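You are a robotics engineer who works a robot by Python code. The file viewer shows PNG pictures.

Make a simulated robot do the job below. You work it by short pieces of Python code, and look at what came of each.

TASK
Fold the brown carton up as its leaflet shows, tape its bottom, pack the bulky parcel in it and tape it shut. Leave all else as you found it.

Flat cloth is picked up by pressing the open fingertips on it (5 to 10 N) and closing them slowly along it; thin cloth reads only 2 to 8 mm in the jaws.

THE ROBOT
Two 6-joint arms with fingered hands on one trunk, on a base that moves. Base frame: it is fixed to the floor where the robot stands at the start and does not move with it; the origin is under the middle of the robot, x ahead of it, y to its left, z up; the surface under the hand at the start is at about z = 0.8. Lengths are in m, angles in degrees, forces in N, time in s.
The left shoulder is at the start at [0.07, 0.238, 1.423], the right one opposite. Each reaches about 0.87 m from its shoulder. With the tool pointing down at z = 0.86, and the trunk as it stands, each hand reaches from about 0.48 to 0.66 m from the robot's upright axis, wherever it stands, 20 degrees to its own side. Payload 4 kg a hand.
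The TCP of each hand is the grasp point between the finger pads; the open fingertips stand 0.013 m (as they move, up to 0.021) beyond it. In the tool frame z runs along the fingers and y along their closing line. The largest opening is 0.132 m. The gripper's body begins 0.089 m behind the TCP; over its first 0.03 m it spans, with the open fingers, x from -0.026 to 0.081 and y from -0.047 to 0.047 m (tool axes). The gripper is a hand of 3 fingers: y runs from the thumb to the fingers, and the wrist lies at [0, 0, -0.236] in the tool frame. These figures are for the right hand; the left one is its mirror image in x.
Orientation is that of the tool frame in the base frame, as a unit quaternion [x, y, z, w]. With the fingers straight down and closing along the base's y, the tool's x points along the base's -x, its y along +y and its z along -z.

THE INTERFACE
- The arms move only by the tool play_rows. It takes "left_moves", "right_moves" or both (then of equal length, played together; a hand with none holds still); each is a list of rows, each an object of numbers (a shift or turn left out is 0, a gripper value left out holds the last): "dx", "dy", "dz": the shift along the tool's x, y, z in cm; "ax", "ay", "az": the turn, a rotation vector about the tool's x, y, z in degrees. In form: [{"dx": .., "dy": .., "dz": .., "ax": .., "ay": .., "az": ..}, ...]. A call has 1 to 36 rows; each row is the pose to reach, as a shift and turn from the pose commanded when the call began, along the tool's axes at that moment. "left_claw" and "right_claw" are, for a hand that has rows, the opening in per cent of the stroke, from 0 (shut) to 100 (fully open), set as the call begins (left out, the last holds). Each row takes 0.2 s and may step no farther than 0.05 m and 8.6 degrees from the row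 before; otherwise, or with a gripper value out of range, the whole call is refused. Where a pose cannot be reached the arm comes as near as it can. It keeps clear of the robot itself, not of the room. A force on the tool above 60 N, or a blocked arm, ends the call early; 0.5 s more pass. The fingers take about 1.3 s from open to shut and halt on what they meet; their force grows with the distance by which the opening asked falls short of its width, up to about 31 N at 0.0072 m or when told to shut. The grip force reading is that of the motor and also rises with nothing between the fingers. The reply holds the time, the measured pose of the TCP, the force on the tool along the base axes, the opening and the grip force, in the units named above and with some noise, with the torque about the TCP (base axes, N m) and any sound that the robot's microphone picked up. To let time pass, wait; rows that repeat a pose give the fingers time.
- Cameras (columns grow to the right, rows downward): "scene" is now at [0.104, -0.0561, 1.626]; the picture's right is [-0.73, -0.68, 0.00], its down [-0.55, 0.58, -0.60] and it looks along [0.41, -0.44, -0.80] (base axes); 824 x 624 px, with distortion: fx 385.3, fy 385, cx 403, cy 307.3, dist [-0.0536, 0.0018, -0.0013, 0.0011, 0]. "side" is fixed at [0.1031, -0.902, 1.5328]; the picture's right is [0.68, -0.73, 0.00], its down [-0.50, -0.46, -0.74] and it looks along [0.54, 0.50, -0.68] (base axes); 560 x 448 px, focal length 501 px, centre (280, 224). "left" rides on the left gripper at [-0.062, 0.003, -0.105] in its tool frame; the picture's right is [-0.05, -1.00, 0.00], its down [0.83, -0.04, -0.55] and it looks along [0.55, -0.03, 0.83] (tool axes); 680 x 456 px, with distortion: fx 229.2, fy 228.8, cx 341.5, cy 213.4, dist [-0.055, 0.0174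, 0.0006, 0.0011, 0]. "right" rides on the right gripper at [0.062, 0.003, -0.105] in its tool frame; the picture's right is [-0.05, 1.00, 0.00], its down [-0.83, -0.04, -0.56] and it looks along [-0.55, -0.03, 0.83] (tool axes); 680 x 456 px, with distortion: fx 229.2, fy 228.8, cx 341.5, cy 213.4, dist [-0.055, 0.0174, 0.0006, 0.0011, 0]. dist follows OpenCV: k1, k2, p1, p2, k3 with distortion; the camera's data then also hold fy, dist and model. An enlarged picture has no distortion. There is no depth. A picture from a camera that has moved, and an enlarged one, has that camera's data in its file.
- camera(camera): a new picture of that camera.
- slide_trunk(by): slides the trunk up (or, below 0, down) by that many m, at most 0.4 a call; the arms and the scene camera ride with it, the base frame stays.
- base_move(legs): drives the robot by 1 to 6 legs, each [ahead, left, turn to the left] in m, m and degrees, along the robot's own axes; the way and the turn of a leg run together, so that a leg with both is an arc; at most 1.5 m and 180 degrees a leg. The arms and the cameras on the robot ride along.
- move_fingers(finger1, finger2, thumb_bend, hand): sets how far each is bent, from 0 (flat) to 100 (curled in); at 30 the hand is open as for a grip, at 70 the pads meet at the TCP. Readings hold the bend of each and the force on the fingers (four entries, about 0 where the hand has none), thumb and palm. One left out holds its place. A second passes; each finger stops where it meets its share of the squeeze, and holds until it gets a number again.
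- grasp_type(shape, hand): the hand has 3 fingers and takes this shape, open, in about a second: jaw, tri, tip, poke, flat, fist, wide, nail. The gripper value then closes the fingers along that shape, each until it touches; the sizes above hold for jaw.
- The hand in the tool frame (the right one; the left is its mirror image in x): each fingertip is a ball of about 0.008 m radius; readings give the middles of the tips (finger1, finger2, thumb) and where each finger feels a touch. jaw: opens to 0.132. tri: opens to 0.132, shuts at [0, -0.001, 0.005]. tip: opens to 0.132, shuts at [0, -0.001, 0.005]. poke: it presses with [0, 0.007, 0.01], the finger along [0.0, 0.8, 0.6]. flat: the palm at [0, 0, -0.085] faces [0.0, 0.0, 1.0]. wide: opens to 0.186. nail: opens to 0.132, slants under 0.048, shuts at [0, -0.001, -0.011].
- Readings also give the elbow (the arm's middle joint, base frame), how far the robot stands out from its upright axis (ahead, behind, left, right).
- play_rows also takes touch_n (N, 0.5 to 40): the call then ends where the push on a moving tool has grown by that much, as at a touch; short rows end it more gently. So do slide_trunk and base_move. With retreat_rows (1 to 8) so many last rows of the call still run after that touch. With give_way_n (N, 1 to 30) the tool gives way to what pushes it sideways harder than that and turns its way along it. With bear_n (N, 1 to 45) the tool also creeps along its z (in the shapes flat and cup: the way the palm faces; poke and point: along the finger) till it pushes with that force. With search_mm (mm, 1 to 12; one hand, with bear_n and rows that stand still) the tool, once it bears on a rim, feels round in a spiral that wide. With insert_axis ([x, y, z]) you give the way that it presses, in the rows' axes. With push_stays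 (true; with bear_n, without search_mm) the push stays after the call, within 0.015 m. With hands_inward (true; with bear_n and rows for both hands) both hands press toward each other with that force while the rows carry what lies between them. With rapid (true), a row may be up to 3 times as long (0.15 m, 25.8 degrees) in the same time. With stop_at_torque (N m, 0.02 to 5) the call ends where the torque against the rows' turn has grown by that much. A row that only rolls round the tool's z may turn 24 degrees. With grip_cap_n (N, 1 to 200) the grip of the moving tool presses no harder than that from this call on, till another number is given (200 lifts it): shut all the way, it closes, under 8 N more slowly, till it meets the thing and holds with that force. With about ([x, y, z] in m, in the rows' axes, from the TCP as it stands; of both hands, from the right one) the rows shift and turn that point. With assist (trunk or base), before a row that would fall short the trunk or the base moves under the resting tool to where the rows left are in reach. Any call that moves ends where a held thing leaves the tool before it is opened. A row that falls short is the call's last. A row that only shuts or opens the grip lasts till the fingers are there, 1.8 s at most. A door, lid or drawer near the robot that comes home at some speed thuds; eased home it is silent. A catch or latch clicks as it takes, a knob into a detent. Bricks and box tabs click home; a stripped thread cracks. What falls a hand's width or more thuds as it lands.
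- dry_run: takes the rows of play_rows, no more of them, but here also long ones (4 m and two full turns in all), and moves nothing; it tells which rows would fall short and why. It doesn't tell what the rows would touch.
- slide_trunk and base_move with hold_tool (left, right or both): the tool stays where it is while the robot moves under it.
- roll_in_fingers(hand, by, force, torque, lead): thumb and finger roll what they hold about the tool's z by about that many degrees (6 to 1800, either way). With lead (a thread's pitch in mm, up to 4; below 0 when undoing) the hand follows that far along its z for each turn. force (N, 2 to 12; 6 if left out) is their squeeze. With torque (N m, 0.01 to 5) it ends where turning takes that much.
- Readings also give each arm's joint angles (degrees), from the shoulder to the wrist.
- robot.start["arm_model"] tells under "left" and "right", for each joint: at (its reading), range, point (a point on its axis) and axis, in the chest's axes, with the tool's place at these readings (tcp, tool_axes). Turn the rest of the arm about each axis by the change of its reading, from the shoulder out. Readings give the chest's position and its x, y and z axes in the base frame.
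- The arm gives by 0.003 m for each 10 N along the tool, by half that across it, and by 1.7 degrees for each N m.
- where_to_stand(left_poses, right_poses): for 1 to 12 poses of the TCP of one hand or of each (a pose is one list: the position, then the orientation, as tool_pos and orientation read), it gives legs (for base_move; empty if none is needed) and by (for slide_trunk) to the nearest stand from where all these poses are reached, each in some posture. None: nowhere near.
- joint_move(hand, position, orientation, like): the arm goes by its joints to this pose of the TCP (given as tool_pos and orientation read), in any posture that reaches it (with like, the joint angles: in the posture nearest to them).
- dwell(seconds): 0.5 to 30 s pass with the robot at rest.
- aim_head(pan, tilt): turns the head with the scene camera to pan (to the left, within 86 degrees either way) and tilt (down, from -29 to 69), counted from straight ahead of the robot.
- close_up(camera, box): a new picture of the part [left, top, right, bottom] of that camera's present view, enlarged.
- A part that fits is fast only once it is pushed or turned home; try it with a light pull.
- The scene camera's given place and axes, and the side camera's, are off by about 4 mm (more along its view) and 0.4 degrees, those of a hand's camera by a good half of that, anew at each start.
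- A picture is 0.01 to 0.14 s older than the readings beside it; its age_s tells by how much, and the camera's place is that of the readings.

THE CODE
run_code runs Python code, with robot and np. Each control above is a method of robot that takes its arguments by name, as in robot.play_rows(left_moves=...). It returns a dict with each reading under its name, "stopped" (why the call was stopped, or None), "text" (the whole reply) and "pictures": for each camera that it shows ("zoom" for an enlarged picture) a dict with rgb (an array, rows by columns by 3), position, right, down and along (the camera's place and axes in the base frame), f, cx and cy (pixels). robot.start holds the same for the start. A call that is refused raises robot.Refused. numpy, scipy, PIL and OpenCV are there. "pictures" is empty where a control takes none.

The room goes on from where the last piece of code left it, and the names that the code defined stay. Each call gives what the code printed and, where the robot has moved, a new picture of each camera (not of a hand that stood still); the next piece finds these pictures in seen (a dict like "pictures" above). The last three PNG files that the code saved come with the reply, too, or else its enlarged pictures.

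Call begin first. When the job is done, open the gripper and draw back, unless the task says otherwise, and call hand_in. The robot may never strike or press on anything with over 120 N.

Request:
begin()

```text
The code runs in /workdir/runs/start0.
t: 0.0
left_tool_pos: [0.5442, 0.2372, 0.9454]
left_orientation: [-0.001, 1.0, 0.0, -0.001]
left_contact_force: [-0.4, -1.0, -0.1]
left_moment: [-0.05, 0.04, 0.02]
left_finger_gap: 0.1317
left_grasp_force: 0.1
left_shape: jaw
left_bend: [30.0, 30.0, 30.0]
left_finger forces: [0.0, 0.0, 0.1, 0.0, 0.1, 0.0]
left_fingertips: [[-0.0117, 0.0737, 0.0049], [0.0121, 0.0736, 0.0042], [0.0002, -0.0752, 0.0039]]
left_joint angles: [24.1, 0.0, 0.0, 78.5, 0.0, -102.6, 90.0]
left_elbow: [0.2297, 0.2375, 1.1449]
right_tool_pos: [0.2463, -0.3764, 0.9447]
right_orientation: [0.0, 1.0, 0.0, -0.001]
right_contact_force: [0.3, -0.3, 0.1]
right_moment: [0.01, 0.01, 0.0]
right_finger_gap: 0.1319
right_grasp_force: 0.2
right_shape: jaw
right_bend: [30.0, 30.0, 30.0]
right_finger forces: [0.0, 0.0, 0.0, 0.0, 0.0, 0.1]
right_fingertips: [[0.0122, 0.0742, 0.0048], [-0.0118, 0.0742, 0.0049], [-0.0003, -0.0748, 0.0047]]
right_joint angles: [-45.4, 71.8, 0.0, 129.2, 47.1, -65.6, -48.7]
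right_elbow: [0.0206, -0.5424, 1.3321]
trunk travel left (down, up): [-0.869, 0.071]
robot x, y, heading: [-0.0014, 0.0031, 0.1]
stands out: [0.632, 0.235, 0.32, 0.621]
chest position: [0.0023, -0.0016, 1.4224]
chest axes: [[1.0, 0.0, -0.0018], [0.0, 1.0, 0.0009], [0.0018, -0.0009, 1.0]]
head pan, tilt: [-46.9, 53.1]
at 0 s; pictures: scene, right, left, side
```

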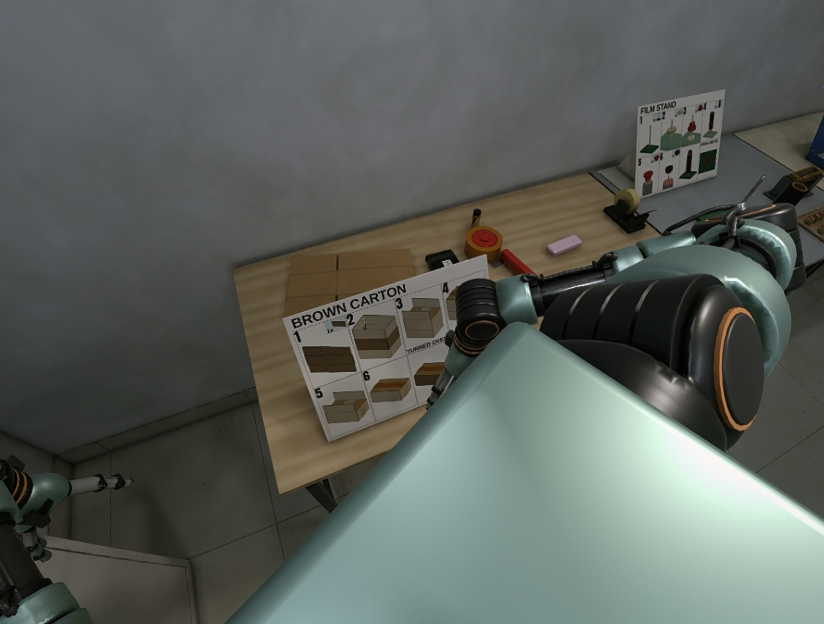

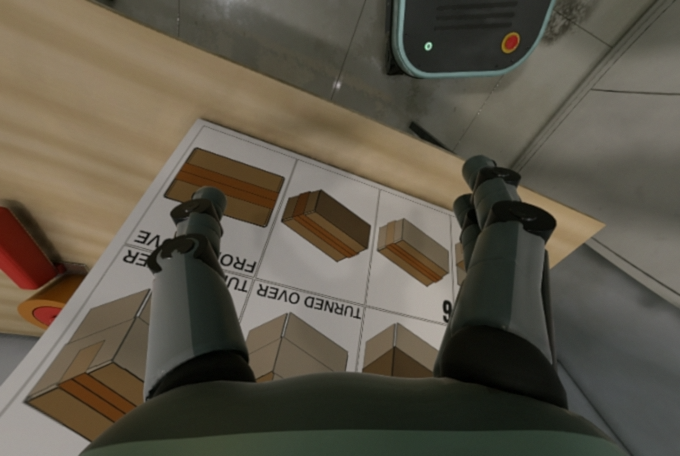

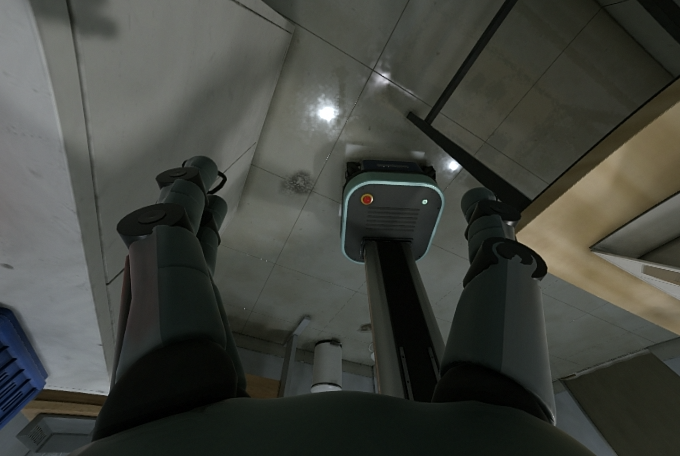

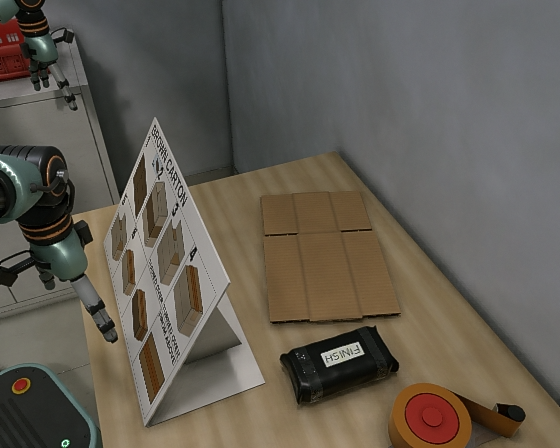

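```python
import time
print(robot.start.keys())
print(robot.start['arm_model'])
r=robot.close_up(camera='scene', box=[270,240,500,450])
r=robot.close_up(camera='scene', box=[400,170,680,300])
r=robot.close_up(camera='side', box=[240,170,560,448])
print(r['text'])
```

```text
dict_keys(['stopped', 'text', 't', 'left_tool_pos', 'left_orientation', 'left_contact_force', 'left_moment', 'left_finger_gap', 'left_grasp_force', 'left_shape', 'left_bend', 'left_finger forces', 'left_fingertips', 'left_joint angles', 'left_elbow', 'right_tool_pos', 'right_orientation', 'right_contact_force', 'right_moment', 'right_finger_gap', 'right_grasp_force', 'right_shape', 'right_bend', 'right_finger forces', 'right_fingertips', 'right_joint angles', 'right_elbow', 'trunk travel left (down, up)', 'robot x, y, heading', 'stands out', 'chest position', 'chest axes', 'head pan, tilt', 'pictures', 'arm_model'])
{'left': {'at': [24.11, 0.02, 0.0, 78.52, 0.02, -102.59, 90.0], 'range': [[-66.0, 170.0], [-23.0, 147.0], [0.0, 0.0], [2.0, 144.0], [-164.0, 164.0], [-115.0, 115.0], [-172.0, 172.0]], 'point': [[0.0675, 0.1692, 0.0004], [0.0675, 0.239, 0.0003], [0.1069, 0.2389, -0.0874], [0.2262, 0.2388, -0.2797], [0.3313, 0.2388, -0.2867], [0.5405, 0.2389, -0.2394], [0.5406, 0.2388, -0.2944]], 'axis': [[0.0, -1.0, 0.0009], [0.9121, 0.0004, 0.4101], [0.0, 0.0, 0.0], [0.0001, -1.0, 0.0007], [-0.9754, -0.0003, -0.2203], [0.0, -1.0, 0.001], [-0.0024, 0.001, 1.0]], 'slides': [False, False, False, False, False, False, False], 'tcp': [0.5411, 0.2386, -0.4758], 'tool_axes': [[-1.0, 0.0, -0.0024], [0.0, 1.0, -0.001], [0.0024, -0.001, -1.0]]}, 'right': {'at': [-45.4, 71.81, 0.0, 129.22, 47.07, -65.58, -48.72], 'range': [[-66.0, 170.0], [-23.0, 147.0], [0.0, 0.0], [2.0, 144.0], [-164.0, 164.0], [-115.0, 115.0], [-172.0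, 172.0]], 'point': [[0.0675, -0.1666, 0.0007], [0.0675, -0.2364, 0.0008], [0.0461, -0.3277, -0.0203], [0.0174, -0.541, -0.0906], [0.0947, -0.5024, -0.1507], [0.2417, -0.3736, -0.2392], [0.2419, -0.3737, -0.2942]], 'axis': [[0.0, -1.0, 0.0009], [-0.7035, 0.0006, 0.7107], [0.0, 0.0, 0.0], [0.6752, -0.3115, 0.6686], [0.6853, 0.6003, -0.4124], [0.6597, -0.7515, 0.0023], [0.0024, -0.0009, -1.0]], 'slides': [False, False, False, False, False, False, False], 'tcp': [0.2423, -0.3739, -0.4755], 'tool_axes': [[-1.0, 0.0, -0.0024], [0.0, 1.0, -0.0009], [0.0024, -0.0009, -1.0]]}}
1.61 times; it has an f, cx and cy of its own
at 0 s; pictures: 002_zoom.png, 003_zoom.png, 004_zoom.png
```

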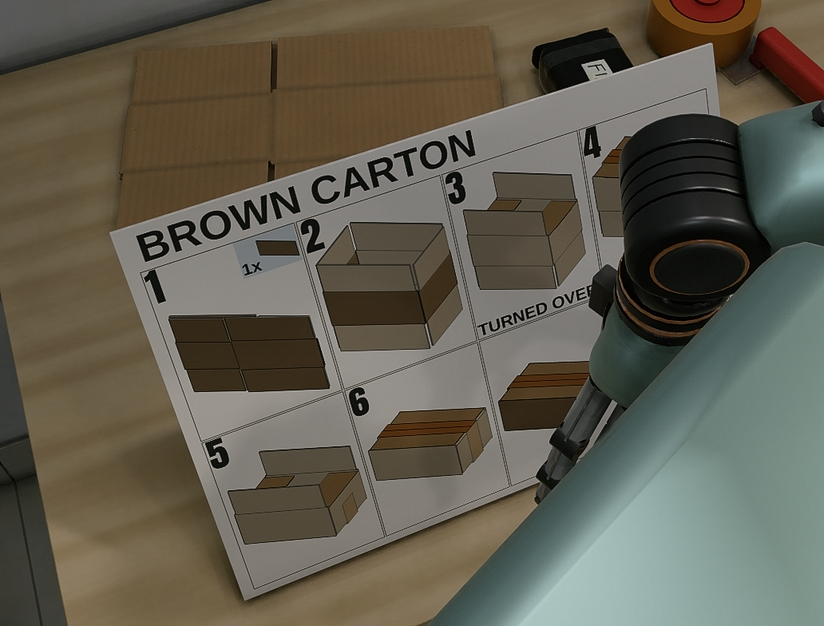

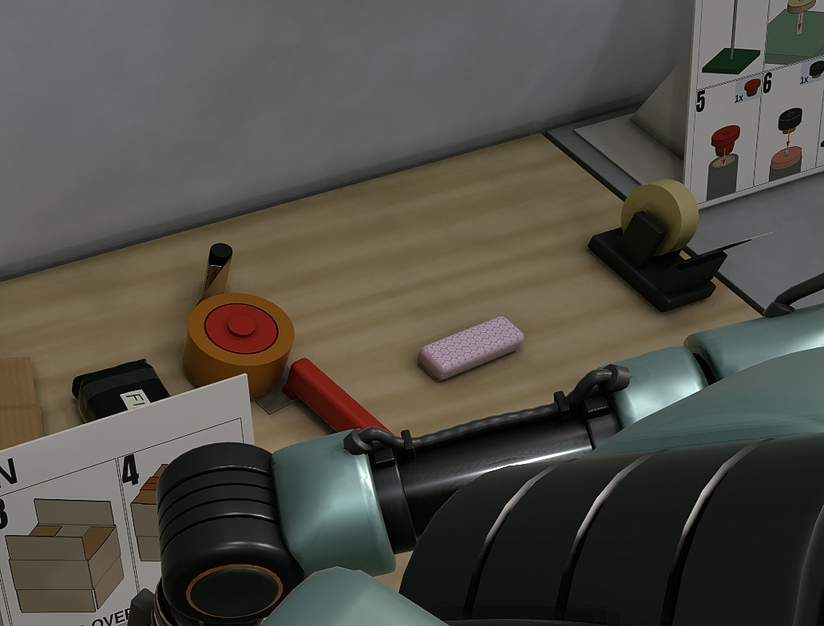

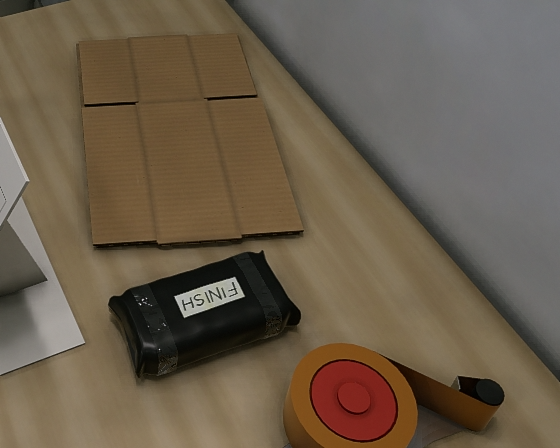

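```python
import cv2, json
from scipy.spatial.transform import Rotation as Rot
from PIL import Image
np.set_printoptions(precision=4, suppress=True, linewidth=160)
P0=robot.start['pictures']
for k,v in P0.items(): print(k,{a:(b if a!='rgb' else b.shape) for a,b in v.items()})
def ray(p,u,v):
    fx=p['f']; fy=p.get('fy',fx)
    if p.get('dist') is not None and np.any(np.array(p['dist'])!=0):
        K=np.array([[fx,0,p['cx']],[0,fy,p['cy']],[0,0,1.]])
        x,y=cv2.undistortPointsIter(np.array([[[u,v]]],float),K,np.array(p['dist'],float),None,None,(cv2.TERM_CRITERIA_COUNT|cv2.TERM_CRITERIA_EPS,50,1e-9))[0,0]
    else:
        x=(u-p['cx'])/fx; y=(v-p['cy'])/fy
    d=x*np.array(p['right'])+y*np.array(p['down'])+np.array(p['along'])
    return np.array(p['position'],float), d/np.linalg.norm(d)
def onz(p,u,v,z):
    o,d=ray(p,u,v); return o+d*(z-o[2])/d[2]
def proj(p,X):
    X=np.atleast_2d(np.array(X,float))-np.array(p['position'])
    c=np.stack([X@np.array(p['right']),X@np.array(p['down']),X@np.array(p['along'])],1)
    fx=p['f']; fy=p.get('fy',fx)
    K=np.array([[fx,0,p['cx']],[0,fy,p['cy']],[0,0,1.]])
    dist=np.array(p['dist'],float) if p.get('dist') is not None else np.zeros(5)
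    return cv2.projectPoints(c,np.zeros(3),np.zeros(3),K,dist)[0][:,0]
def tri(*obs):
    A=np.zeros((3,3)); b=np.zeros(3); rs=[]
    for p,u,v in obs:
        o,d=ray(p,u,v); M=np.eye(3)-np.outer(d,d); A+=M; b+=M@o; rs.append((o,M))
    X=np.linalg.solve(A,b)
    return X,[round(float(np.linalg.norm(M@(X-o))),4) for o,M in rs]
sc=P0['scene']; sd=P0['side']
print('table far corner',tri((sc,234,268),(sd,337,151)))
print('leaflet top L',tri((sc,283,318),(sd,155,117)))
print('leaflet top R',tri((sc,486,255),(sd,230,282)))
print('leaflet bot L',tri((sc,328,442),(sd,104,243)))
for n,(u,v) in dict(tfl=(234,268),tnl=(280,493),tfr=(587,171),tr2=(660,232),pink=(564,245),disp=(627,215),roll=(484,240),parcel=(441,260)).items(): print(n,onz(sc,u,v,0.8))
for n,(u,v) in dict(c1=(261,195),c2=(361,191),c3=(401,315),c4=(270,322),parcel=(340,365),st1=(265,383),st2=(146,427)).items(): print(n,onz(sd,u,v,0.8))
```

```text
scene {'position': array([ 0.104 , -0.0561,  1.626 ]), 'right': array([-0.7302, -0.6833,  0.0007]), 'down': array([-0.5476,  0.5846, -0.5986]), 'along': array([ 0.4086, -0.4375, -0.801 ]), 'f': 385.3, 'cx': 403.0, 'cy': 307.3, 'fy': 385.0, 'dist': array([-0.0536,  0.0018, -0.0013,  0.0011,  0.    ]), 'model': 'radial', 'age_s': 0.046, 'rgb': (624, 824, 3)}
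right {'position': array([ 0.1841, -0.3725,  1.0496]), 'right': array([0.0506, 0.9988, 0.001 ]), 'down': array([ 0.8308, -0.0427,  0.555 ]), 'along': array([ 0.5543, -0.0273, -0.8318]), 'f': 229.2, 'cx': 341.5, 'cy': 213.4, 'fy': 228.8, 'dist': array([-0.055 ,  0.0174,  0.0006,  0.0011,  0.    ]), 'model': 'radial', 'age_s': 0.02, 'rgb': (456, 680, 3)}
left {'position': array([0.6063, 0.2394, 1.0497]), 'right': array([ 0.0531, -0.9985, -0.0014]), 'down': array([-0.8311, -0.0449,  0.5542]), 'along': array([-0.5535, -0.0282, -0.8324]), 'f': 229.2, 'cx': 341.5, 'cy': 213.4, 'fy': 228.8, 'dist': array([-0.055 ,  0.0174,  0.0006,  0.0011,  0.    ]), 'model': 'radial', 'age_s': 0.037, 'rgb': (456, 680, 3)}
side {'position': array([ 0.1031, -0.902 ,  1.5328]), 'right': array([ 0.6796, -0.7336,  0.    ]), 'down': array([-0.4971, -0.4604, -0.7355]), 'along': array([ 0.5395,  0.4998, -0.6776]), 'f': 501.1, 'cx': 280.0, 'cy': 224.0, 'age_s': 0.079, 'rgb': (448, 560, 3)}
table far corner (array([ 0.9954, -0.2754,  0.7925]), [0.0014, 0.0014])
leaflet top L (array([ 0.5318, -0.1983,  1.0638]), [0.0002, 0.0002])
leaflet top R (array([ 0.3602, -0.5795,  1.0595]), [0.0001, 0.0001])
leaflet bot L (array([ 0.3958, -0.1345,  0.8012]), [0.0003, 0.0003])
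tfl [ 0.9854 -0.2731  0.8   ]
tnl [ 0.388  -0.0006  0.8   ]
tfr [ 0.4583 -1.4386  0.8   ]
tr2 [ 0.1271 -1.295   0.8   ]
pink [ 0.3273 -1.0206  0.8   ]
disp [ 0.2422 -1.2993  0.8   ]
roll [ 0.5202 -0.8679  0.8   ]
parcel [ 0.5626 -0.7111  0.8   ]
c1 [ 0.7291 -0.2624  0.8   ]
c2 [ 0.8975 -0.4227  0.8   ]
c3 [ 0.6572 -0.686   0.8   ]
c4 [ 0.4856 -0.5234  0.8   ]
parcel [ 0.5016 -0.668   0.8   ]
st1 [ 0.3938 -0.5998  0.8   ]
st2 [ 0.2206 -0.5193  0.8   ]
at 0 s; pictures: none, as the robot has not moved
```

```python
def save(img,name): Image.fromarray(np.ascontiguousarray(img)).save(name)
ims=[]
for pan,tilt in [(-86,35),(-25,30),(30,35),(86,35)]:
    r=robot.aim_head(pan=pan,tilt=tilt)
    ims.append(r['pictures']['scene']['rgb'])
print(r['text'])
save(np.hstack(ims[:2][::-1]),'a.png'); save(np.hstack(ims[2:][::-1]),'b.png')
```

```text
Traceback (most recent call last):
  File "code3", line 6, in <module>
    ims.append(r['pictures']['scene']['rgb'])
               ~~~~~~~~~~~~~^^^^^^^^^
KeyError: 'scene'
at 1 s; pictures: scene, side
```

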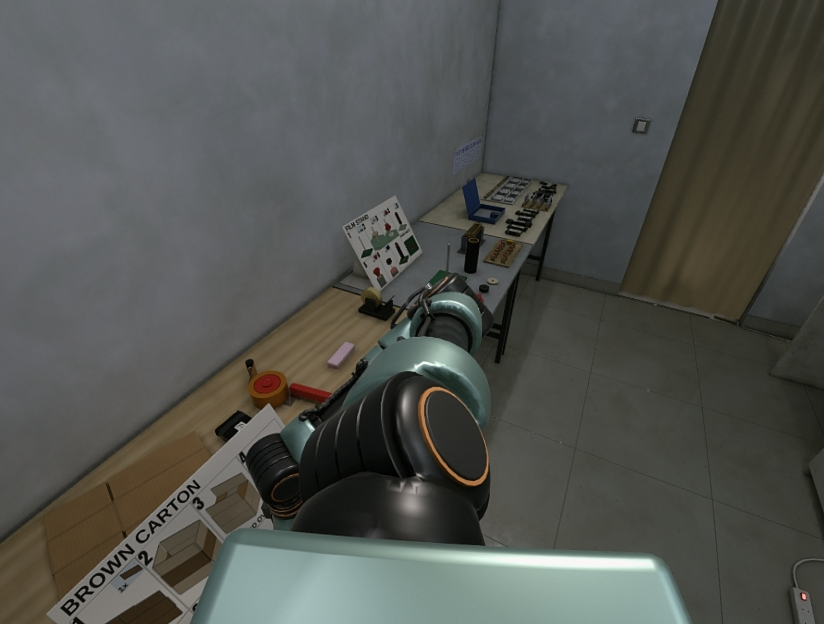

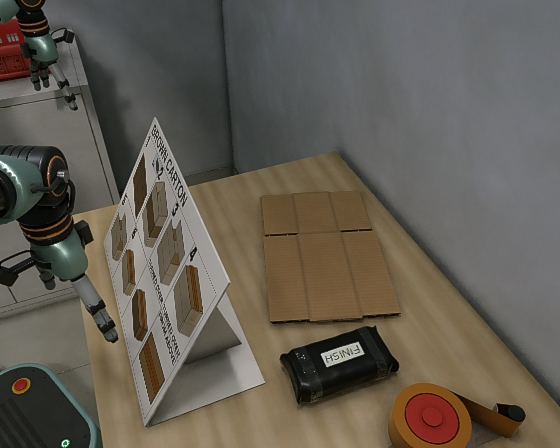

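```python
def cam(c): return robot.camera(camera=c)['pictures'][c]
look={}
for pan,tilt in [(-25,35),(30,35),(86,35)]:
    r=robot.aim_head(pan=pan,tilt=tilt)
    look[pan]=cam('scene')
    save(look[pan]['rgb'],f'look{pan}.png')
print(r['text'])
```

```text
t: 6.5
left_tool_pos: [0.5446, 0.2371, 0.9456]
left_orientation: [-0.001, 1.0, 0.001, -0.001]
left_contact_force: [0.1, -0.2, -0.9]
left_moment: [0.04, 0.02, -0.01]
left_finger_gap: 0.1317
left_grasp_force: 0.1
left_shape: jaw
left_bend: [30.0, 30.0, 30.0]
left_finger forces: [0.1, 0.1, 0.0, 0.1, 0.0, 0.0]
left_fingertips: [[-0.0117, 0.0737, 0.0049], [0.0121, 0.0736, 0.0042], [0.0002, -0.0752, 0.0039]]
left_joint angles: [24.2, 0.0, 0.0, 78.4, -0.1, -102.6, 90.0]
left_elbow: [0.2281, 0.2381, 1.1449]
right_tool_pos: [0.2468, -0.3762, 0.9445]
right_orientation: [0.0, 1.0, 0.0, -0.001]
right_contact_force: [-0.1, 0.0, 0.1]
right_moment: [0.03, 0.05, 0.02]
right_finger_gap: 0.1319
right_grasp_force: 0.1
right_shape: jaw
right_bend: [30.0, 30.0, 30.0]
right_finger forces: [0.0, 0.1, 0.0, 0.0, 0.1, 0.0]
right_fingertips: [[0.0122, 0.0742, 0.0048], [-0.0118, 0.0742, 0.0049], [-0.0003, -0.0748, 0.0047]]
right_joint angles: [-45.0, 71.2, 0.0, 129.1, 47.1, -66.1, -49.3]
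right_elbow: [0.0164, -0.5421, 1.3294]
trunk travel left (down, up): [-0.869, 0.071]
robot x, y, heading: [-0.0014, 0.0031, 0.1]
stands out: [0.632, 0.235, 0.32, 0.621]
chest position: [0.0023, -0.0015, 1.4224]
chest axes: [[1.0, 0.0, -0.0018], [0.0, 1.0, 0.0009], [0.0018, -0.0009, 1.0]]
head pan, tilt: [85.9, 34.9]
at 6 s; pictures: scene, side, look-25.png, look30.png, look86.png
```

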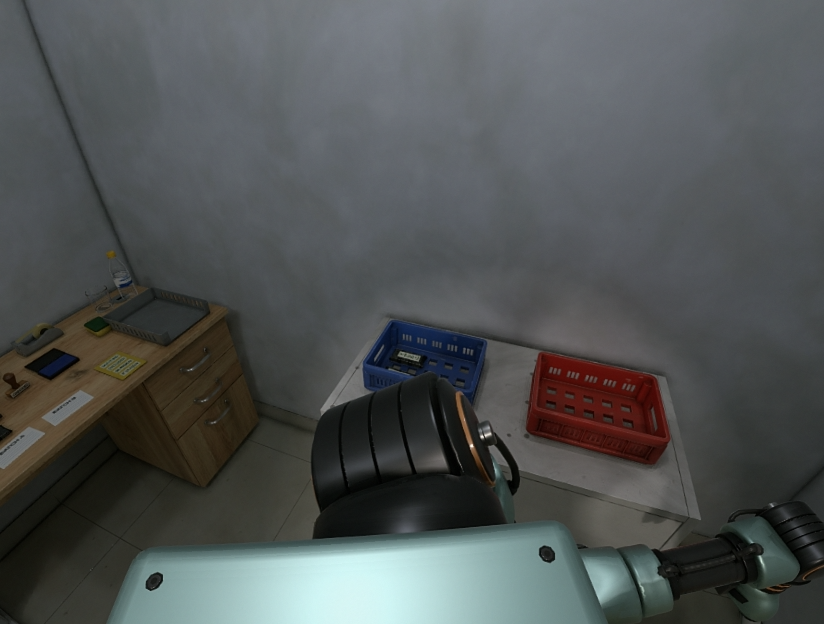

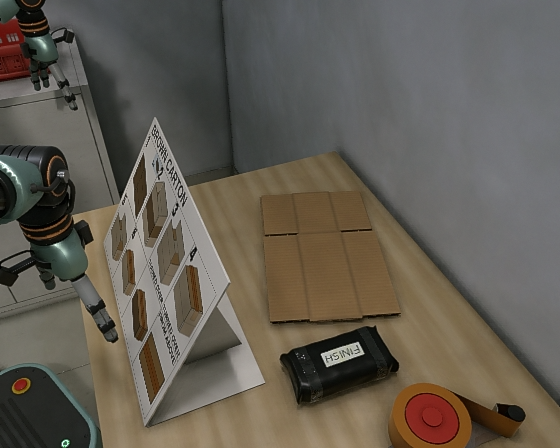

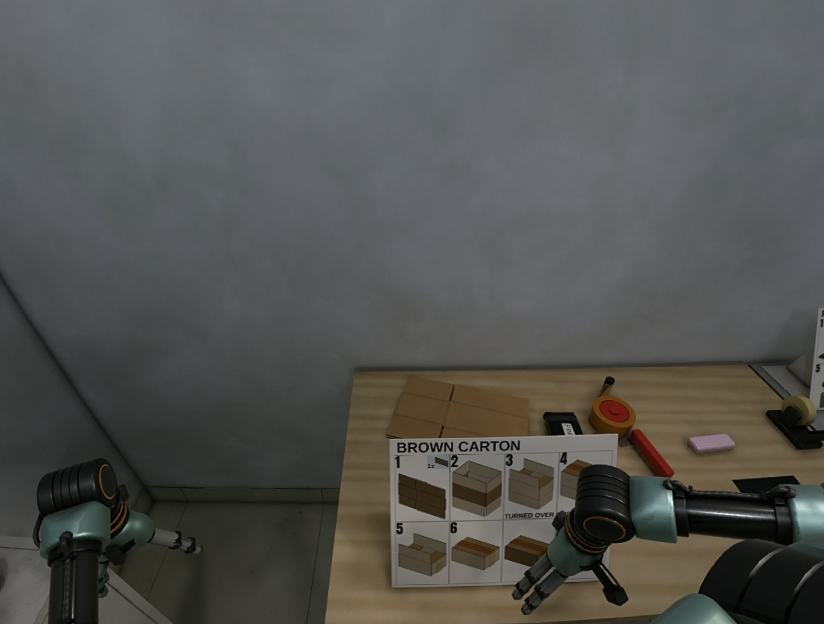

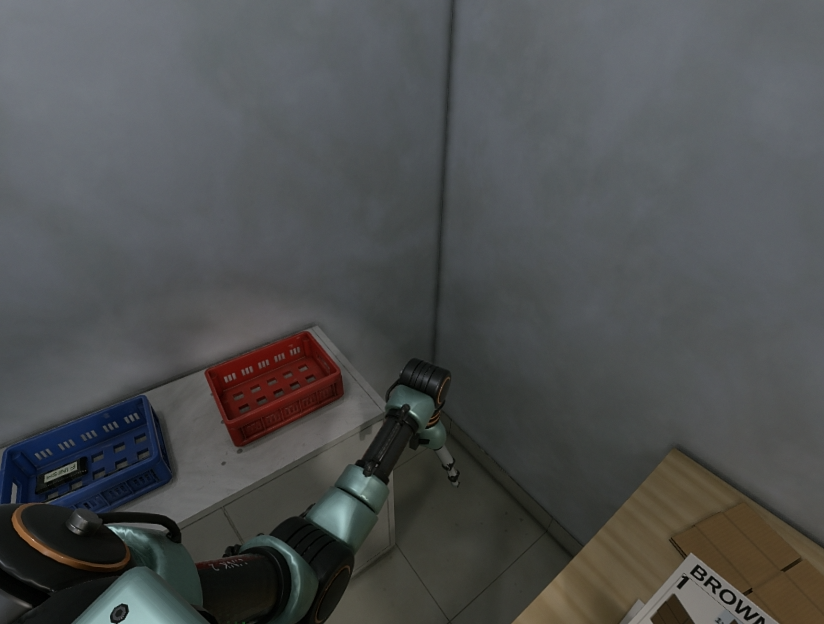

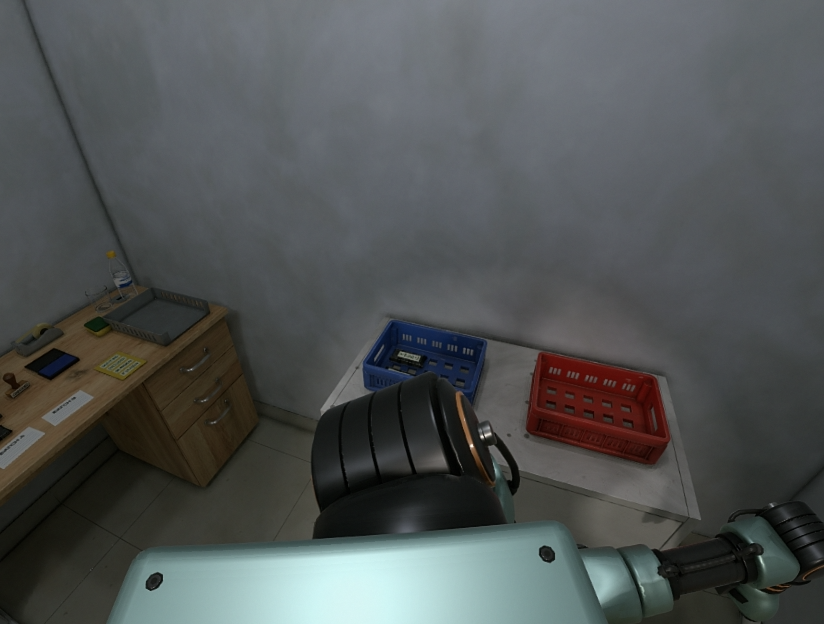

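```python
from scipy.spatial.transform import Slerp
TH=np.radians(-24.3); TO=np.array([0.388,0.0,0.0])
RT=Rot.from_euler('z',TH)   # table frame -> base frame
def T2B(p): return RT.apply(np.array(p,float))+TO
def B2T(p): return RT.inv().apply(np.array(p,float)-TO)
def vB2T(v): return RT.inv().apply(np.array(v,float))
def picT(p):
    q=dict(p); q['position']=B2T(p['position'])
    for k in ('right','down','along'): q[k]=vB2T(p[k])
    return q
S={'r':r}
def upd(r):
    if 'left_tool_pos' in r: S['r']=r
    return r
def pose(h):
    r=S['r']; return B2T(r[h+'_tool_pos']), RT.inv()*Rot.from_quat(r[h+'_orientation'])
def force(h): return vB2T(S['r'][h+'_contact_force'])
def mom(h): return vB2T(S['r'][h+'_moment'])
def basepose():
    x,y,a=S['r']['robot x, y, heading']; p=B2T([x,y,0]); return np.array([p[0],p[1],a-np.degrees(TH)])
def st(hs=('left','right')):
    r=S['r']
    if isinstance(hs,str): hs=(hs,)
    for h in hs:
        p,R=pose(h); M=R.as_matrix()
        print(f" {h[0].upper()} p{p.round(4)} z{M[:,2].round(2)} y{M[:,1].round(2)} F{force(h).round(1)} M{mom(h).round(2)} gap {r[h+'_finger_gap']} g {r[h+'_grasp_force']} ff {r[h+'_finger forces']} q{r[h+'_joint angles']}")
    print('  t',r['t'],'base',basepose().round(3),'chest z',r['chest position'][2],'stopped:',r['stopped'],extra(r))
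def extra(r):
    keys=set(r.keys()); out=[]
    for l in r['text'].split('\n'):
        k=l.split(':')[0]
        if k in robot.start.keys(): continue
        out.append(l)
    return out
def ori(z,y):
    z=np.array(z,float); z/=np.linalg.norm(z); y=np.array(y,float); y=y-z*(y@z); y/=np.linalg.norm(y)
    return Rot.from_matrix(np.stack([np.cross(y,z),y,z],1))
def down(a): # fingers down, thumb->finger direction at angle a (deg) in table frame
    return ori([0,0,-1],[np.cos(np.radians(a)),np.sin(np.radians(a)),0])
def row(p0,R0,p,R):
    d=R0.inv().apply(np.array(p)-p0)*100; a=np.degrees((R0.inv()*R).as_rotvec())
    return dict(dx=float(d[0]),dy=float(d[1]),dz=float(d[2]),ax=float(a[0]),ay=float(a[1]),az=float(a[2]))
def interp(p0,R0,p1,R1,n):
    rv=(R0.inv()*R1).as_rotvec()
    return [(p0+(np.array(p1)-p0)*(i/n),R0*Rot.from_rotvec(rv*i/n)) for i in range(1,n+1)]
def nsteps(p0,R0,p1,R1,step,ang): return max(1,int(np.ceil(max(np.linalg.norm(np.array(p1)-p0)/step,np.degrees((R0.inv()*R1).magnitude())/ang))))
CMD={}
def cmdpose(h):
    return CMD[h] if h in CMD else pose(h)
def play(L=None,Rr=None,verbose=True,**kw):
    """L,Rr: dense lists of (p,R) in the table frame"""
    seq={h:s for h,s in (('left',L),('right',Rr)) if s is not None}
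    n=len(next(iter(seq.values()))); i=0
    while i<n:
        j=min(n,i+36); a=dict(kw)
        for h,s in seq.items():
            p0,R0=cmdpose(h)
            for k in range(i,j):
                if np.degrees((R0.inv()*s[k][1]).magnitude())>170: j=k; break
        for h,s in seq.items():
            p0,R0=cmdpose(h); a[h+'_moves']=[row(p0,R0,p,R) for p,R in s[i:j]]
        r=upd(robot.play_rows(**a))
        special=any(k in kw for k in ('bear_n','give_way_n','assist'))
        bad=r['stopped'] is not None
        for h,s in seq.items():
            p,R=pose(h); e=np.linalg.norm(p-s[j-1][0]); ea=np.degrees((R.inv()*s[j-1][1]).magnitude())
            if bad or special or (np.linalg.norm(force(h))<2.0) or e>0.015 or ea>5: CMD.pop(h,None)
            else: CMD[h]=s[j-1]
            if (e>0.008 or ea>3) and not bad: print('  !! off',h,round(e,4),round(ea,1))
        if bad: break
        i=j
    if verbose: st(tuple(seq))
    return r
def go(left=None,right=None,step=0.03,ang=7,hold=0,**kw):
    """each: (p,R) or list of (p,R); None in p or R keeps it"""
    W={h:(w if isinstance(w,list) else [w]) for h,w in (('left',left),('right',right)) if w is not None}
    cur={h:cmdpose(h) for h in W}; seq={h:[] for h in W}
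    m=max(len(w) for w in W.values())
    for k in range(m):
        tg={}
        for h,w in W.items():
            p,R=w[min(k,len(w)-1)]
            tg[h]=(cur[h][0] if p is None else np.array(p,float), cur[h][1] if R is None else R)
        n=max(nsteps(*cur[h],*tg[h],step,ang) for h in W)
        for h in W: seq[h]+=interp(*cur[h],*tg[h],n); cur[h]=tg[h]
    for h in W: seq[h]+=[seq[h][-1]]*hold
    return play(seq.get('left'),seq.get('right'),**kw)
def rel(h,d,R=None,**kw):
    p,R0=cmdpose(h); return go(**{h:(p+np.array(d,float),R)},**kw)
def claw(h,v,n=1,**kw):
    r=upd(robot.play_rows(**{h+'_moves':[{}]*n,h+'_claw':float(v)},**kw)); st(h); return r
def drive(x,y,a=0,**kw):
    bx,by,ba=basepose(); d=Rot.from_euler('z',-ba,degrees=True).apply([x-bx,y-by,0])
    legs=[]
    if abs(a-ba)>2:
        legs=[[float(d[0]),float(d[1]),0.],[0.,0.,float(a-ba)]] if np.linalg.norm(d)>0.005 else [[0.,0.,float(a-ba)]]
    else: legs=[[float(d[0]),float(d[1]),float(a-ba)]]
    r=upd(robot.base_move(legs=legs,**kw)); CMD.clear(); st(); return r
def head(pan,tilt): return upd(robot.aim_head(pan=pan,tilt=tilt))
def cam(c): return picT(robot.camera(camera=c)['pictures'][c])
def zoom(c,box): return picT(robot.close_up(camera=c,box=[int(b) for b in box])['pictures']['zoom'])
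st()
pl,Rl=pose('left'); pr,Rr_=pose('right')
go(left=(pl+[-0.05,0.02,0.15],None),right=(pr+[-0.03,-0.05,0.15],None))
```

```text
L p[0.0452 0.2805 0.9456] z[-0.  0. -1.] y[-0.41  0.91  0.  ] F[ 0.2 -0.1 -0.9] M[ 0.03  0.03 -0.01] gap 0.1317 g 0.1 ff [0.1, 0.1, 0.0, 0.1, 0.0, 0.0] q[24.2, 0.0, 0.0, 78.4, -0.1, -102.6, 90.0]
 R p[ 0.0261 -0.401   0.9445] z[-0. -0. -1.] y[-0.41  0.91  0.  ] F[-0.1 -0.   0.1] M[0.01 0.06 0.02] gap 0.1319 g 0.1 ff [0.0, 0.1, 0.0, 0.0, 0.1, 0.0] q[-45.0, 71.2, 0.0, 129.1, 47.1, -66.1, -49.3]
  t 6.5 base [-0.356 -0.157 24.4  ] chest z 1.4224 stopped: None []
  !! off left 0.1317 0.0
  !! off right 0.1517 0.1
 L p[0.0351 0.2841 0.9712] z[-0.  0. -1.] y[-0.41  0.91  0.  ] F[-0.2  0.2 -0.2] M[-0.   -0.02 -0.01] gap 0.1317 g 0.0 ff [0.1, 0.0, 0.1, 0.1, 0.0, 0.0] q[23.6, 1.1, 0.0, 84.1, 1.0, -107.6, 89.9]
 R p[ 0.023  -0.4021  0.9534] z[-0. -0. -1.] y[-0.41  0.91  0.  ] F[-0.3 -0.9 -0.3] M[-0.    0.01 -0.01] gap 0.1319 g 0.0 ff [0.1, 0.1, 0.1, 0.0, 0.1, 0.0] q[-52.7, 87.9, 0.0, 130.7, 48.7, -54.0, -36.4]
  t 8.1 base [-0.356 -0.157 24.4  ] chest z 1.4227 stopped: None ["right hand out of reach, approached as far as the arm can: row 1 (row 1: the arm can't take that pose from this posture; short by 0.019 m and 0.0 degrees)", "left joints allow a turn about the tool's z of: [260.0, -80.0]", "right joints allow a turn about the tool's z of: [210.0, -140.0]"]
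at 8 s; pictures: scene, right, left, side
```

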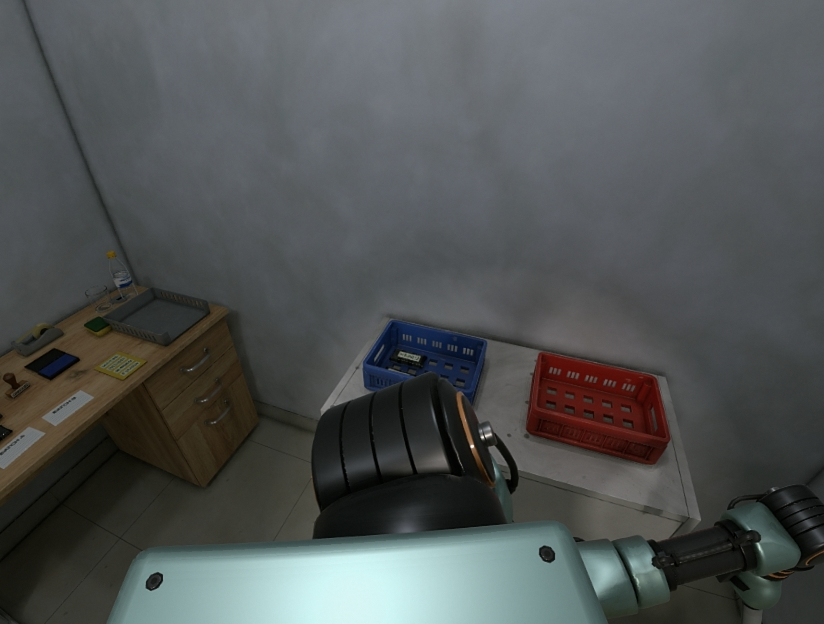

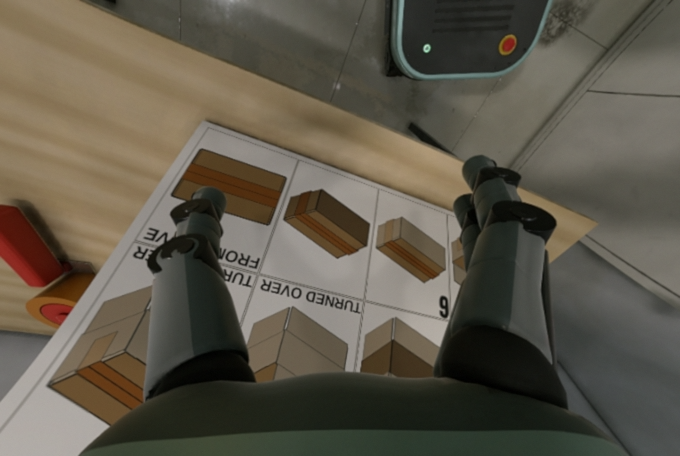

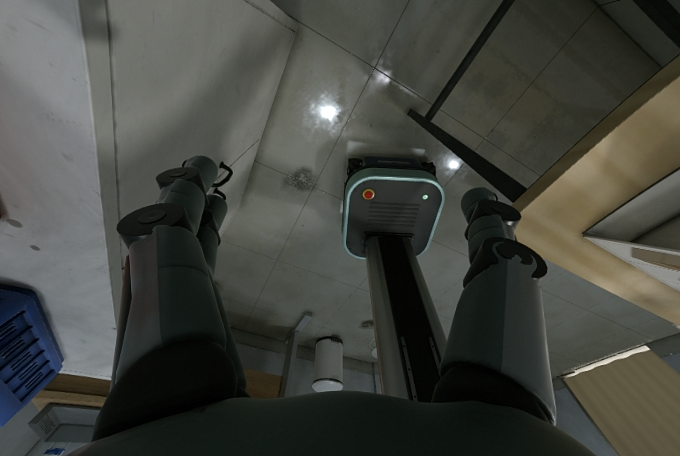

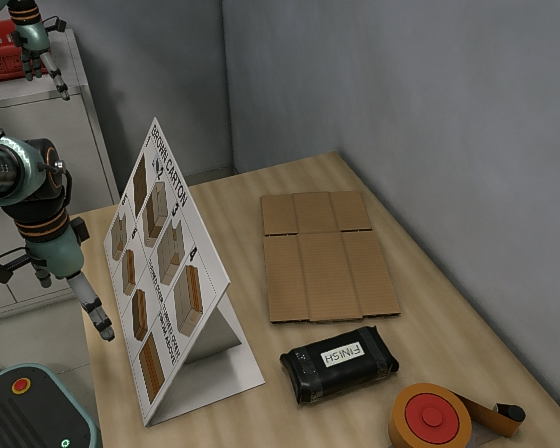

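```python
from scipy.optimize import least_squares
AM=robot.start['arm_model']
IDX=[0,1,3,4,5,6]
def rotm(ax,a):
    K=np.array([[0,-ax[2],ax[1]],[ax[2],0,-ax[0]],[-ax[1],ax[0],0]]); return np.eye(3)+np.sin(a)*K+(1-np.cos(a))*K@K
MD={}
for h in ('left','right'):
    m=AM[h]; MD[h]=dict(at=np.array(m['at'])[IDX],rng=np.array(m['range'])[IDX],pt=np.array(m['point'])[IDX],ax=np.array([np.array(m['axis'][i])/np.linalg.norm(m['axis'][i]) for i in IDX]),tcp=np.array(m['tcp']),R=Rot.from_matrix(np.array(m['tool_axes']).T).as_matrix())
def fk(h,q,full=False):
    m=MD[h]; R=np.eye(3); t=np.zeros(3); pts=[]; axs=[]
    for i in range(6):
        pts.append(R@m['pt'][i]+t); axs.append(R@m['ax'][i])
        Ri=rotm(m['ax'][i],np.radians(q[i]-m['at'][i])); ti=m['pt'][i]-Ri@m['pt'][i]
        t=R@ti+t; R=R@Ri
    if full: return R@m['tcp']+t,R@m['R'],np.array(pts),np.array(axs)
    return R@m['tcp']+t,R@m['R']
def ik(h,p,Rm,q0,it=40):
    m=MD[h]; q=np.array(q0,float)
    for k in range(it):
        x,R,pts,axs=fk(h,q,True)
        e=np.r_[p-x,0.3*Rot.from_matrix(Rm@R.T).as_rotvec()]
        if np.linalg.norm(e)<2e-4: break
        J=np.vstack([np.cross(axs,x-pts).T,0.3*axs.T])
        dq=np.degrees(np.linalg.solve(J.T@J+1e-4*np.eye(6),J.T@e))
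        s=np.abs(dq).max()
        if s>20: dq*=20/s
        q=np.clip(q+dq,m['rng'][:,0],m['rng'][:,1])
    return q,np.linalg.norm(e)
def qnow(h): return np.array(S['r'][h+'_joint angles'])[IDX]
def chest(): 
    b=basepose(); c=B2T(S['r']['chest position']); return np.array([c[0],c[1],c[2],b[2]])
def toC(p,R,c):
    Rc=Rot.from_euler('z',c[3],degrees=True); return Rc.inv().apply(np.array(p)-c[:3]),(Rc.inv()*R).as_matrix()
def margin(h,q): m=MD[h]; return np.minimum(q-m['rng'][:,0],m['rng'][:,1]-q).min()
SEEDS=[[24,10,80,0,-90,0],[0,50,100,45,-60,0],[0,50,100,-45,-60,0],[30,20,70,90,60,0],[30,20,70,-90,60,0],[40,20,60,0,40,0],[30,20,70,90,-60,90],[30,20,70,-90,-60,-90],[30,20,70,140,80,90],[30,20,70,-140,80,-90]]
def iks(h,p,R,c=None):
    c=chest() if c is None else np.array(c,float)
    pc,Rm=toC(p,R,c); out=[]
    for s in SEEDS:
        for q6 in (-100,100):
            s2=list(s); s2[5]=q6
            q,e=ik(h,pc,Rm,s2)
            if e<1e-3 and not any(np.abs(q-o).max()<3 for o in out): out.append(q)
    return out
def ikpath(h,W,c=None,q0=None,show=True):
    c=chest() if c is None else np.array(c,float); q=qnow(h) if q0 is None else np.array(q0,float); ok=True; out=[]
    x,Rm=fk(h,q); Rc=Rot.from_euler('z',c[3],degrees=True); cur=(Rc.apply(x)+c[:3],Rc*Rot.from_matrix(Rm))
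    for p,R in W:
        p=cur[0] if p is None else np.array(p,float); R=cur[1] if R is None else R
        worst=0; mg=1e9; jump=0
        for pp,RR in interp(*cur,p,R,nsteps(*cur,p,R,0.02,5)):
            qn,e=ik(h,*toC(pp,RR,c),q); jump=max(jump,np.abs(qn-q).max()); q=qn; worst=max(worst,e); mg=min(mg,margin(h,q))
        el=Rc.apply(fk(h,q,True)[2][2])+c[:3]
        if show: print('   ',h[0],p.round(3),'q',q.round(0),'err %.3f mg %.0f jump %.0f'%(worst,mg,jump),'elbow',el.round(2))
        ok&=worst<2e-3; cur=(p,R); out.append(q)
    return ok,out
for h in ('left','right'):
    x,R=fk(h,qnow(h)); print(x,toC(*pose(h),chest())[0])
    print(fk(h,[0,0,0,0,0,0],True)[2],fk(h,[0,0,0,0,0,0])[0])
# workspace for tool down, right arm, chest at origin
for dz in (-0.3,-0.4,-0.5,-0.6,-0.68):
    print('dz',dz)
    for y in (0.1,0,-0.1,-0.24,-0.4,-0.55):
        s=''
        for x in np.arange(0.25,0.76,0.05):
            q,e=ik('right',np.array([x,y,dz]),down(90).as_matrix(),[24,5,80,0,-90,-90])
            s+=(' %3d'%margin('right',q) if e<1e-3 else '   .')
        print('  y%5.2f'%y,s)
```

```text
[ 0.534   0.2461 -0.4495] [ 0.535   0.2452 -0.4515]
[[ 0.0675  0.1692  0.0004]
 [ 0.0675  0.239   0.0003]
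 [ 0.098   0.2387 -0.3201]
 [ 0.0682  0.2385 -0.4211]
 [ 0.0686  0.2384 -0.6356]
 [ 0.0686  0.2383 -0.6906]] [ 0.0689  0.238  -0.872 ]
[ 0.2386 -0.3741 -0.4677] [ 0.2405 -0.3747 -0.4693]
[[ 0.0675 -0.1666  0.0007]
 [ 0.0675 -0.2364  0.0008]
 [ 0.098  -0.2367 -0.3197]
 [ 0.0683 -0.2367 -0.4207]
 [ 0.0687 -0.2369 -0.6352]
 [ 0.0688 -0.237  -0.6902]] [ 0.0691 -0.2372 -0.8715]
dz -0.3
  y 0.10    .   .   .   .   .   .   .   .   .   .   .
  y 0.00    .   .   .   .   .   .   .   .   0   .   .
  y-0.10    .   .   .   .   .   .   .   .   6   .   .
  y-0.24    .   .   .   .   .   .   .   .   2  19   .
  y-0.40    .   .   .   2   .   .   .   .   8   .   .
  y-0.55    .   .   .   .   8   2   3  12   .   .   .
dz -0.4
  y 0.10    .   .   .   .   .   .   .   .   .   .   .
  y 0.00    .   .   .   .   .   .   .   .   .   .   .
  y-0.10    .   .   .   .   .   .   3   6   9   .   .
  y-0.24    .   .   .   .   .   .   1   7  16   .   .
  y-0.40    .   .  23  10   4   3   6  12  23   .   .
  y-0.55    .   .   .  29  17  14  17   8   .   .   .
dz -0.5
  y 0.10    .   .   .   .   .   .   .   .   .   .   .
  y 0.00    .   .   .   .   .   .   .   1   .   .   .
  y-0.10    .   .   .   .   .   3   6   8   .   .   .
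  y-0.24   13  11   9   9  10  13  17  23   8   .   .
  y-0.40   21  28  24  19  17  18  22  30   .   .   .
  y-0.55    .  27  41  32  28  28  23   .   .   .   .
dz -0.6
  y 0.10    .   .   .   .   .   .   .   .   .   .   .
  y 0.00    .   .   .   .   .   .   .   .   .   .   .
  y-0.10    .   .   .   2   4   7   9   .   .   .   .
  y-0.24   23  23  23  23  23  23  23   .   .   .   .
  y-0.40   35  38  35  33  33  36  31   .   .   .   .
  y-0.55   36  48  45  42  40   .   .   .   .   .   .
dz -0.68
  y 0.10    .   .   .   .   .   .   .   .   .   .   .
  y 0.00    .   .   .   .   0   .   .   .   .   .   .
  y-0.10    0   2   4   6   8  10   .   .   .   .   .
  y-0.24   23  23  23  23  23  23   .   .   .   .   .
  y-0.40   42  46  44  42  39   .   .   .   .   .   .
  y-0.55   50  53  41  16   .   .   .   .   .   .   .
at 8 s; pictures: none, as the robot has not moved
```

```python
head(0,40)
upd(robot.base_move(legs=[[-0.12,0.05,0],[0,0,-24.4]])); st()
upd(robot.slide_trunk(by=0.06))
c=chest(); print(c)
Rp=ori([1,0,-0.8],[0,1,0])
WL=[(c[:3]+[0.55,0.33,-0.33],Rp)]; WR=[(c[:3]+[0.35,-0.42,-0.46],down(90)),(c[:3]+[0.55,-0.36,-0.33],Rp)]
print(ikpath('left',WL)[0],ikpath('right',WR)[0])
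```

```text
L p[0.0522 0.0792 0.9716] z[-0.  0. -1.] y[0. 1. 0.] F[ 0.1  0.4 -0.1] M[0.   0.   0.01] gap 0.1317 g 0.0 ff [0.1, 0.0, 0.0, 0.0, 0.1, 0.0] q[23.5, 1.1, 0.0, 84.1, 1.0, -107.6, 89.9]
 R p[-0.2429 -0.5399  0.9532] z[-0.  0. -1.] y[0. 1. 0.] F[-0.  -0.4 -0.8] M[-0.02 -0.02  0.  ] gap 0.1319 g 0.1 ff [0.0, 0.0, 0.0, 0.0, 0.0, 0.1] q[-52.4, 87.3, 0.0, 130.6, 48.7, -54.3, -37.0]
  t 13.2 base [-0.482 -0.167 -0.3  ] chest z 1.424 stopped: None []
[-0.4818 -0.1653  1.4825 -0.3   ]
    l [0.068 0.165 1.152] q [ -6.  32. 122.  18. -62. 109.] err 0.000 mg 9 jump 7 elbow [-0.41  0.24  1.21]
    r [-0.132 -0.585  1.022] q [-15.  52. 112.  50. -89. -73.] err 0.000 mg 16 jump 11 elbow [-0.44 -0.65  1.29]
    r [ 0.068 -0.525  1.152] q [ -7.  40. 120.  24. -57. -68.] err 0.000 mg 23 jump 3 elbow [-0.42 -0.61  1.23]
True True
at 14 s; pictures: scene, right, left, side
```

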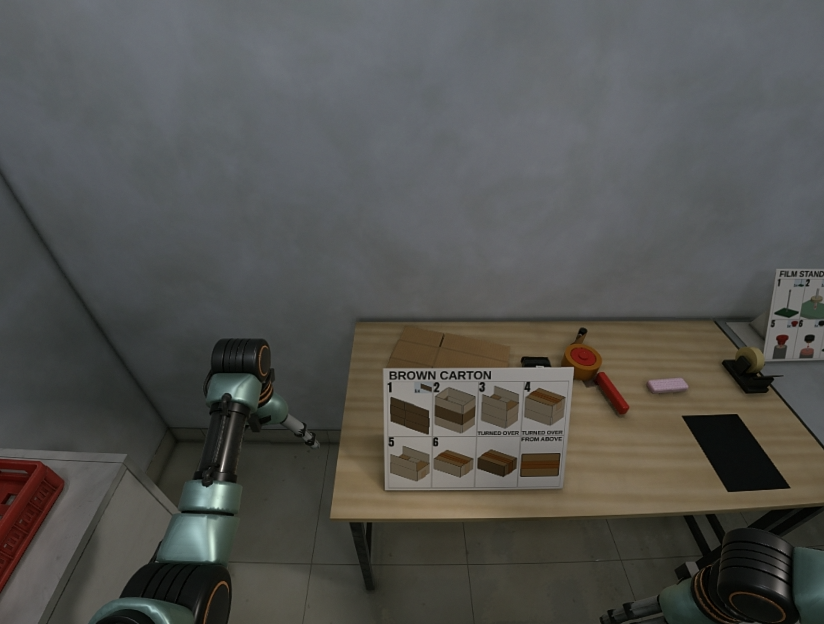

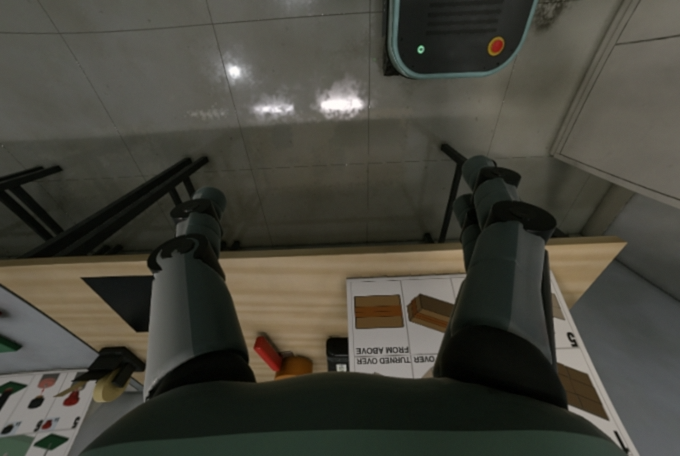

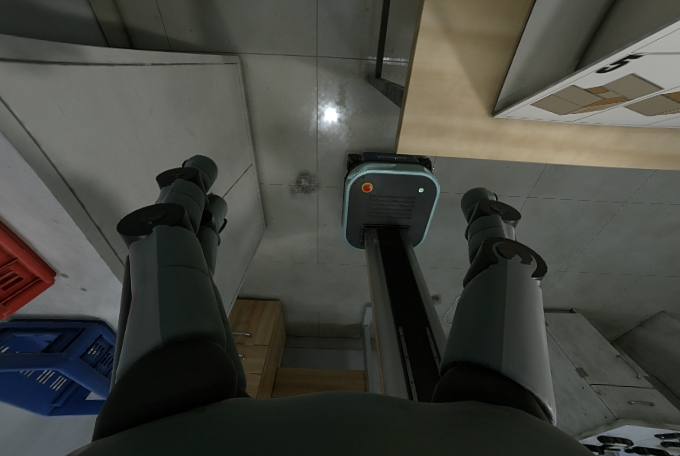

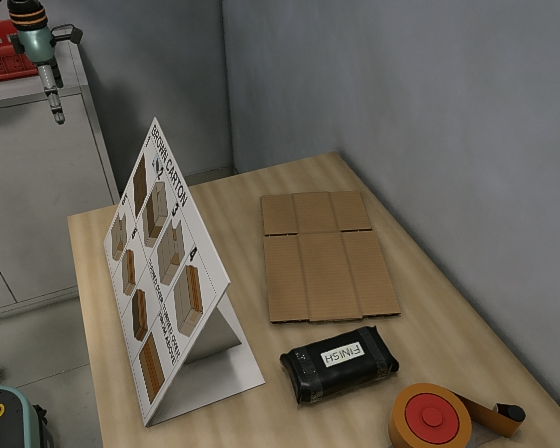

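```python
go(left=WL,right=WR)
z1=zoom('scene',[378,362,580,496]); z2=zoom('scene',[470,375,575,440]); z3=zoom('scene',[380,428,570,492])
```

```text
L p[0.0674 0.1661 1.1533] z[ 0.78 -0.   -0.62] y[-0.  1. -0.] F[-0.7  0.5 -0.1] M[-0.04  0.01 -0.06] gap 0.1317 g 0.1 ff [0.0, 0.0, 0.0, 0.1, 0.0, 0.0] q[-6.0, 31.4, 0.0, 122.6, 18.2, -62.5, 108.7]
 R p[ 0.0684 -0.5243  1.1541] z[ 0.78 -0.   -0.63] y[0. 1. 0.] F[-0.6 -0.1  0.4] M[0.   0.01 0.03] gap 0.1319 g 0.0 ff [0.1, 0.0, 0.1, 0.0, 0.0, 0.1] q[-7.5, 41.2, 0.0, 120.6, 23.9, -57.4, -66.5]
  t 18.9 base [-0.482 -0.167 -0.3  ] chest z 1.483 stopped: None ["left joints allow a turn about the tool's z of: [280.0, -60.0]", "right joints allow a turn about the tool's z of: [240.0, -100.0]"]
at 19 s; pictures: scene, right, left, side, 021_zoom.png, 022_zoom.png, 023_zoom.png
```

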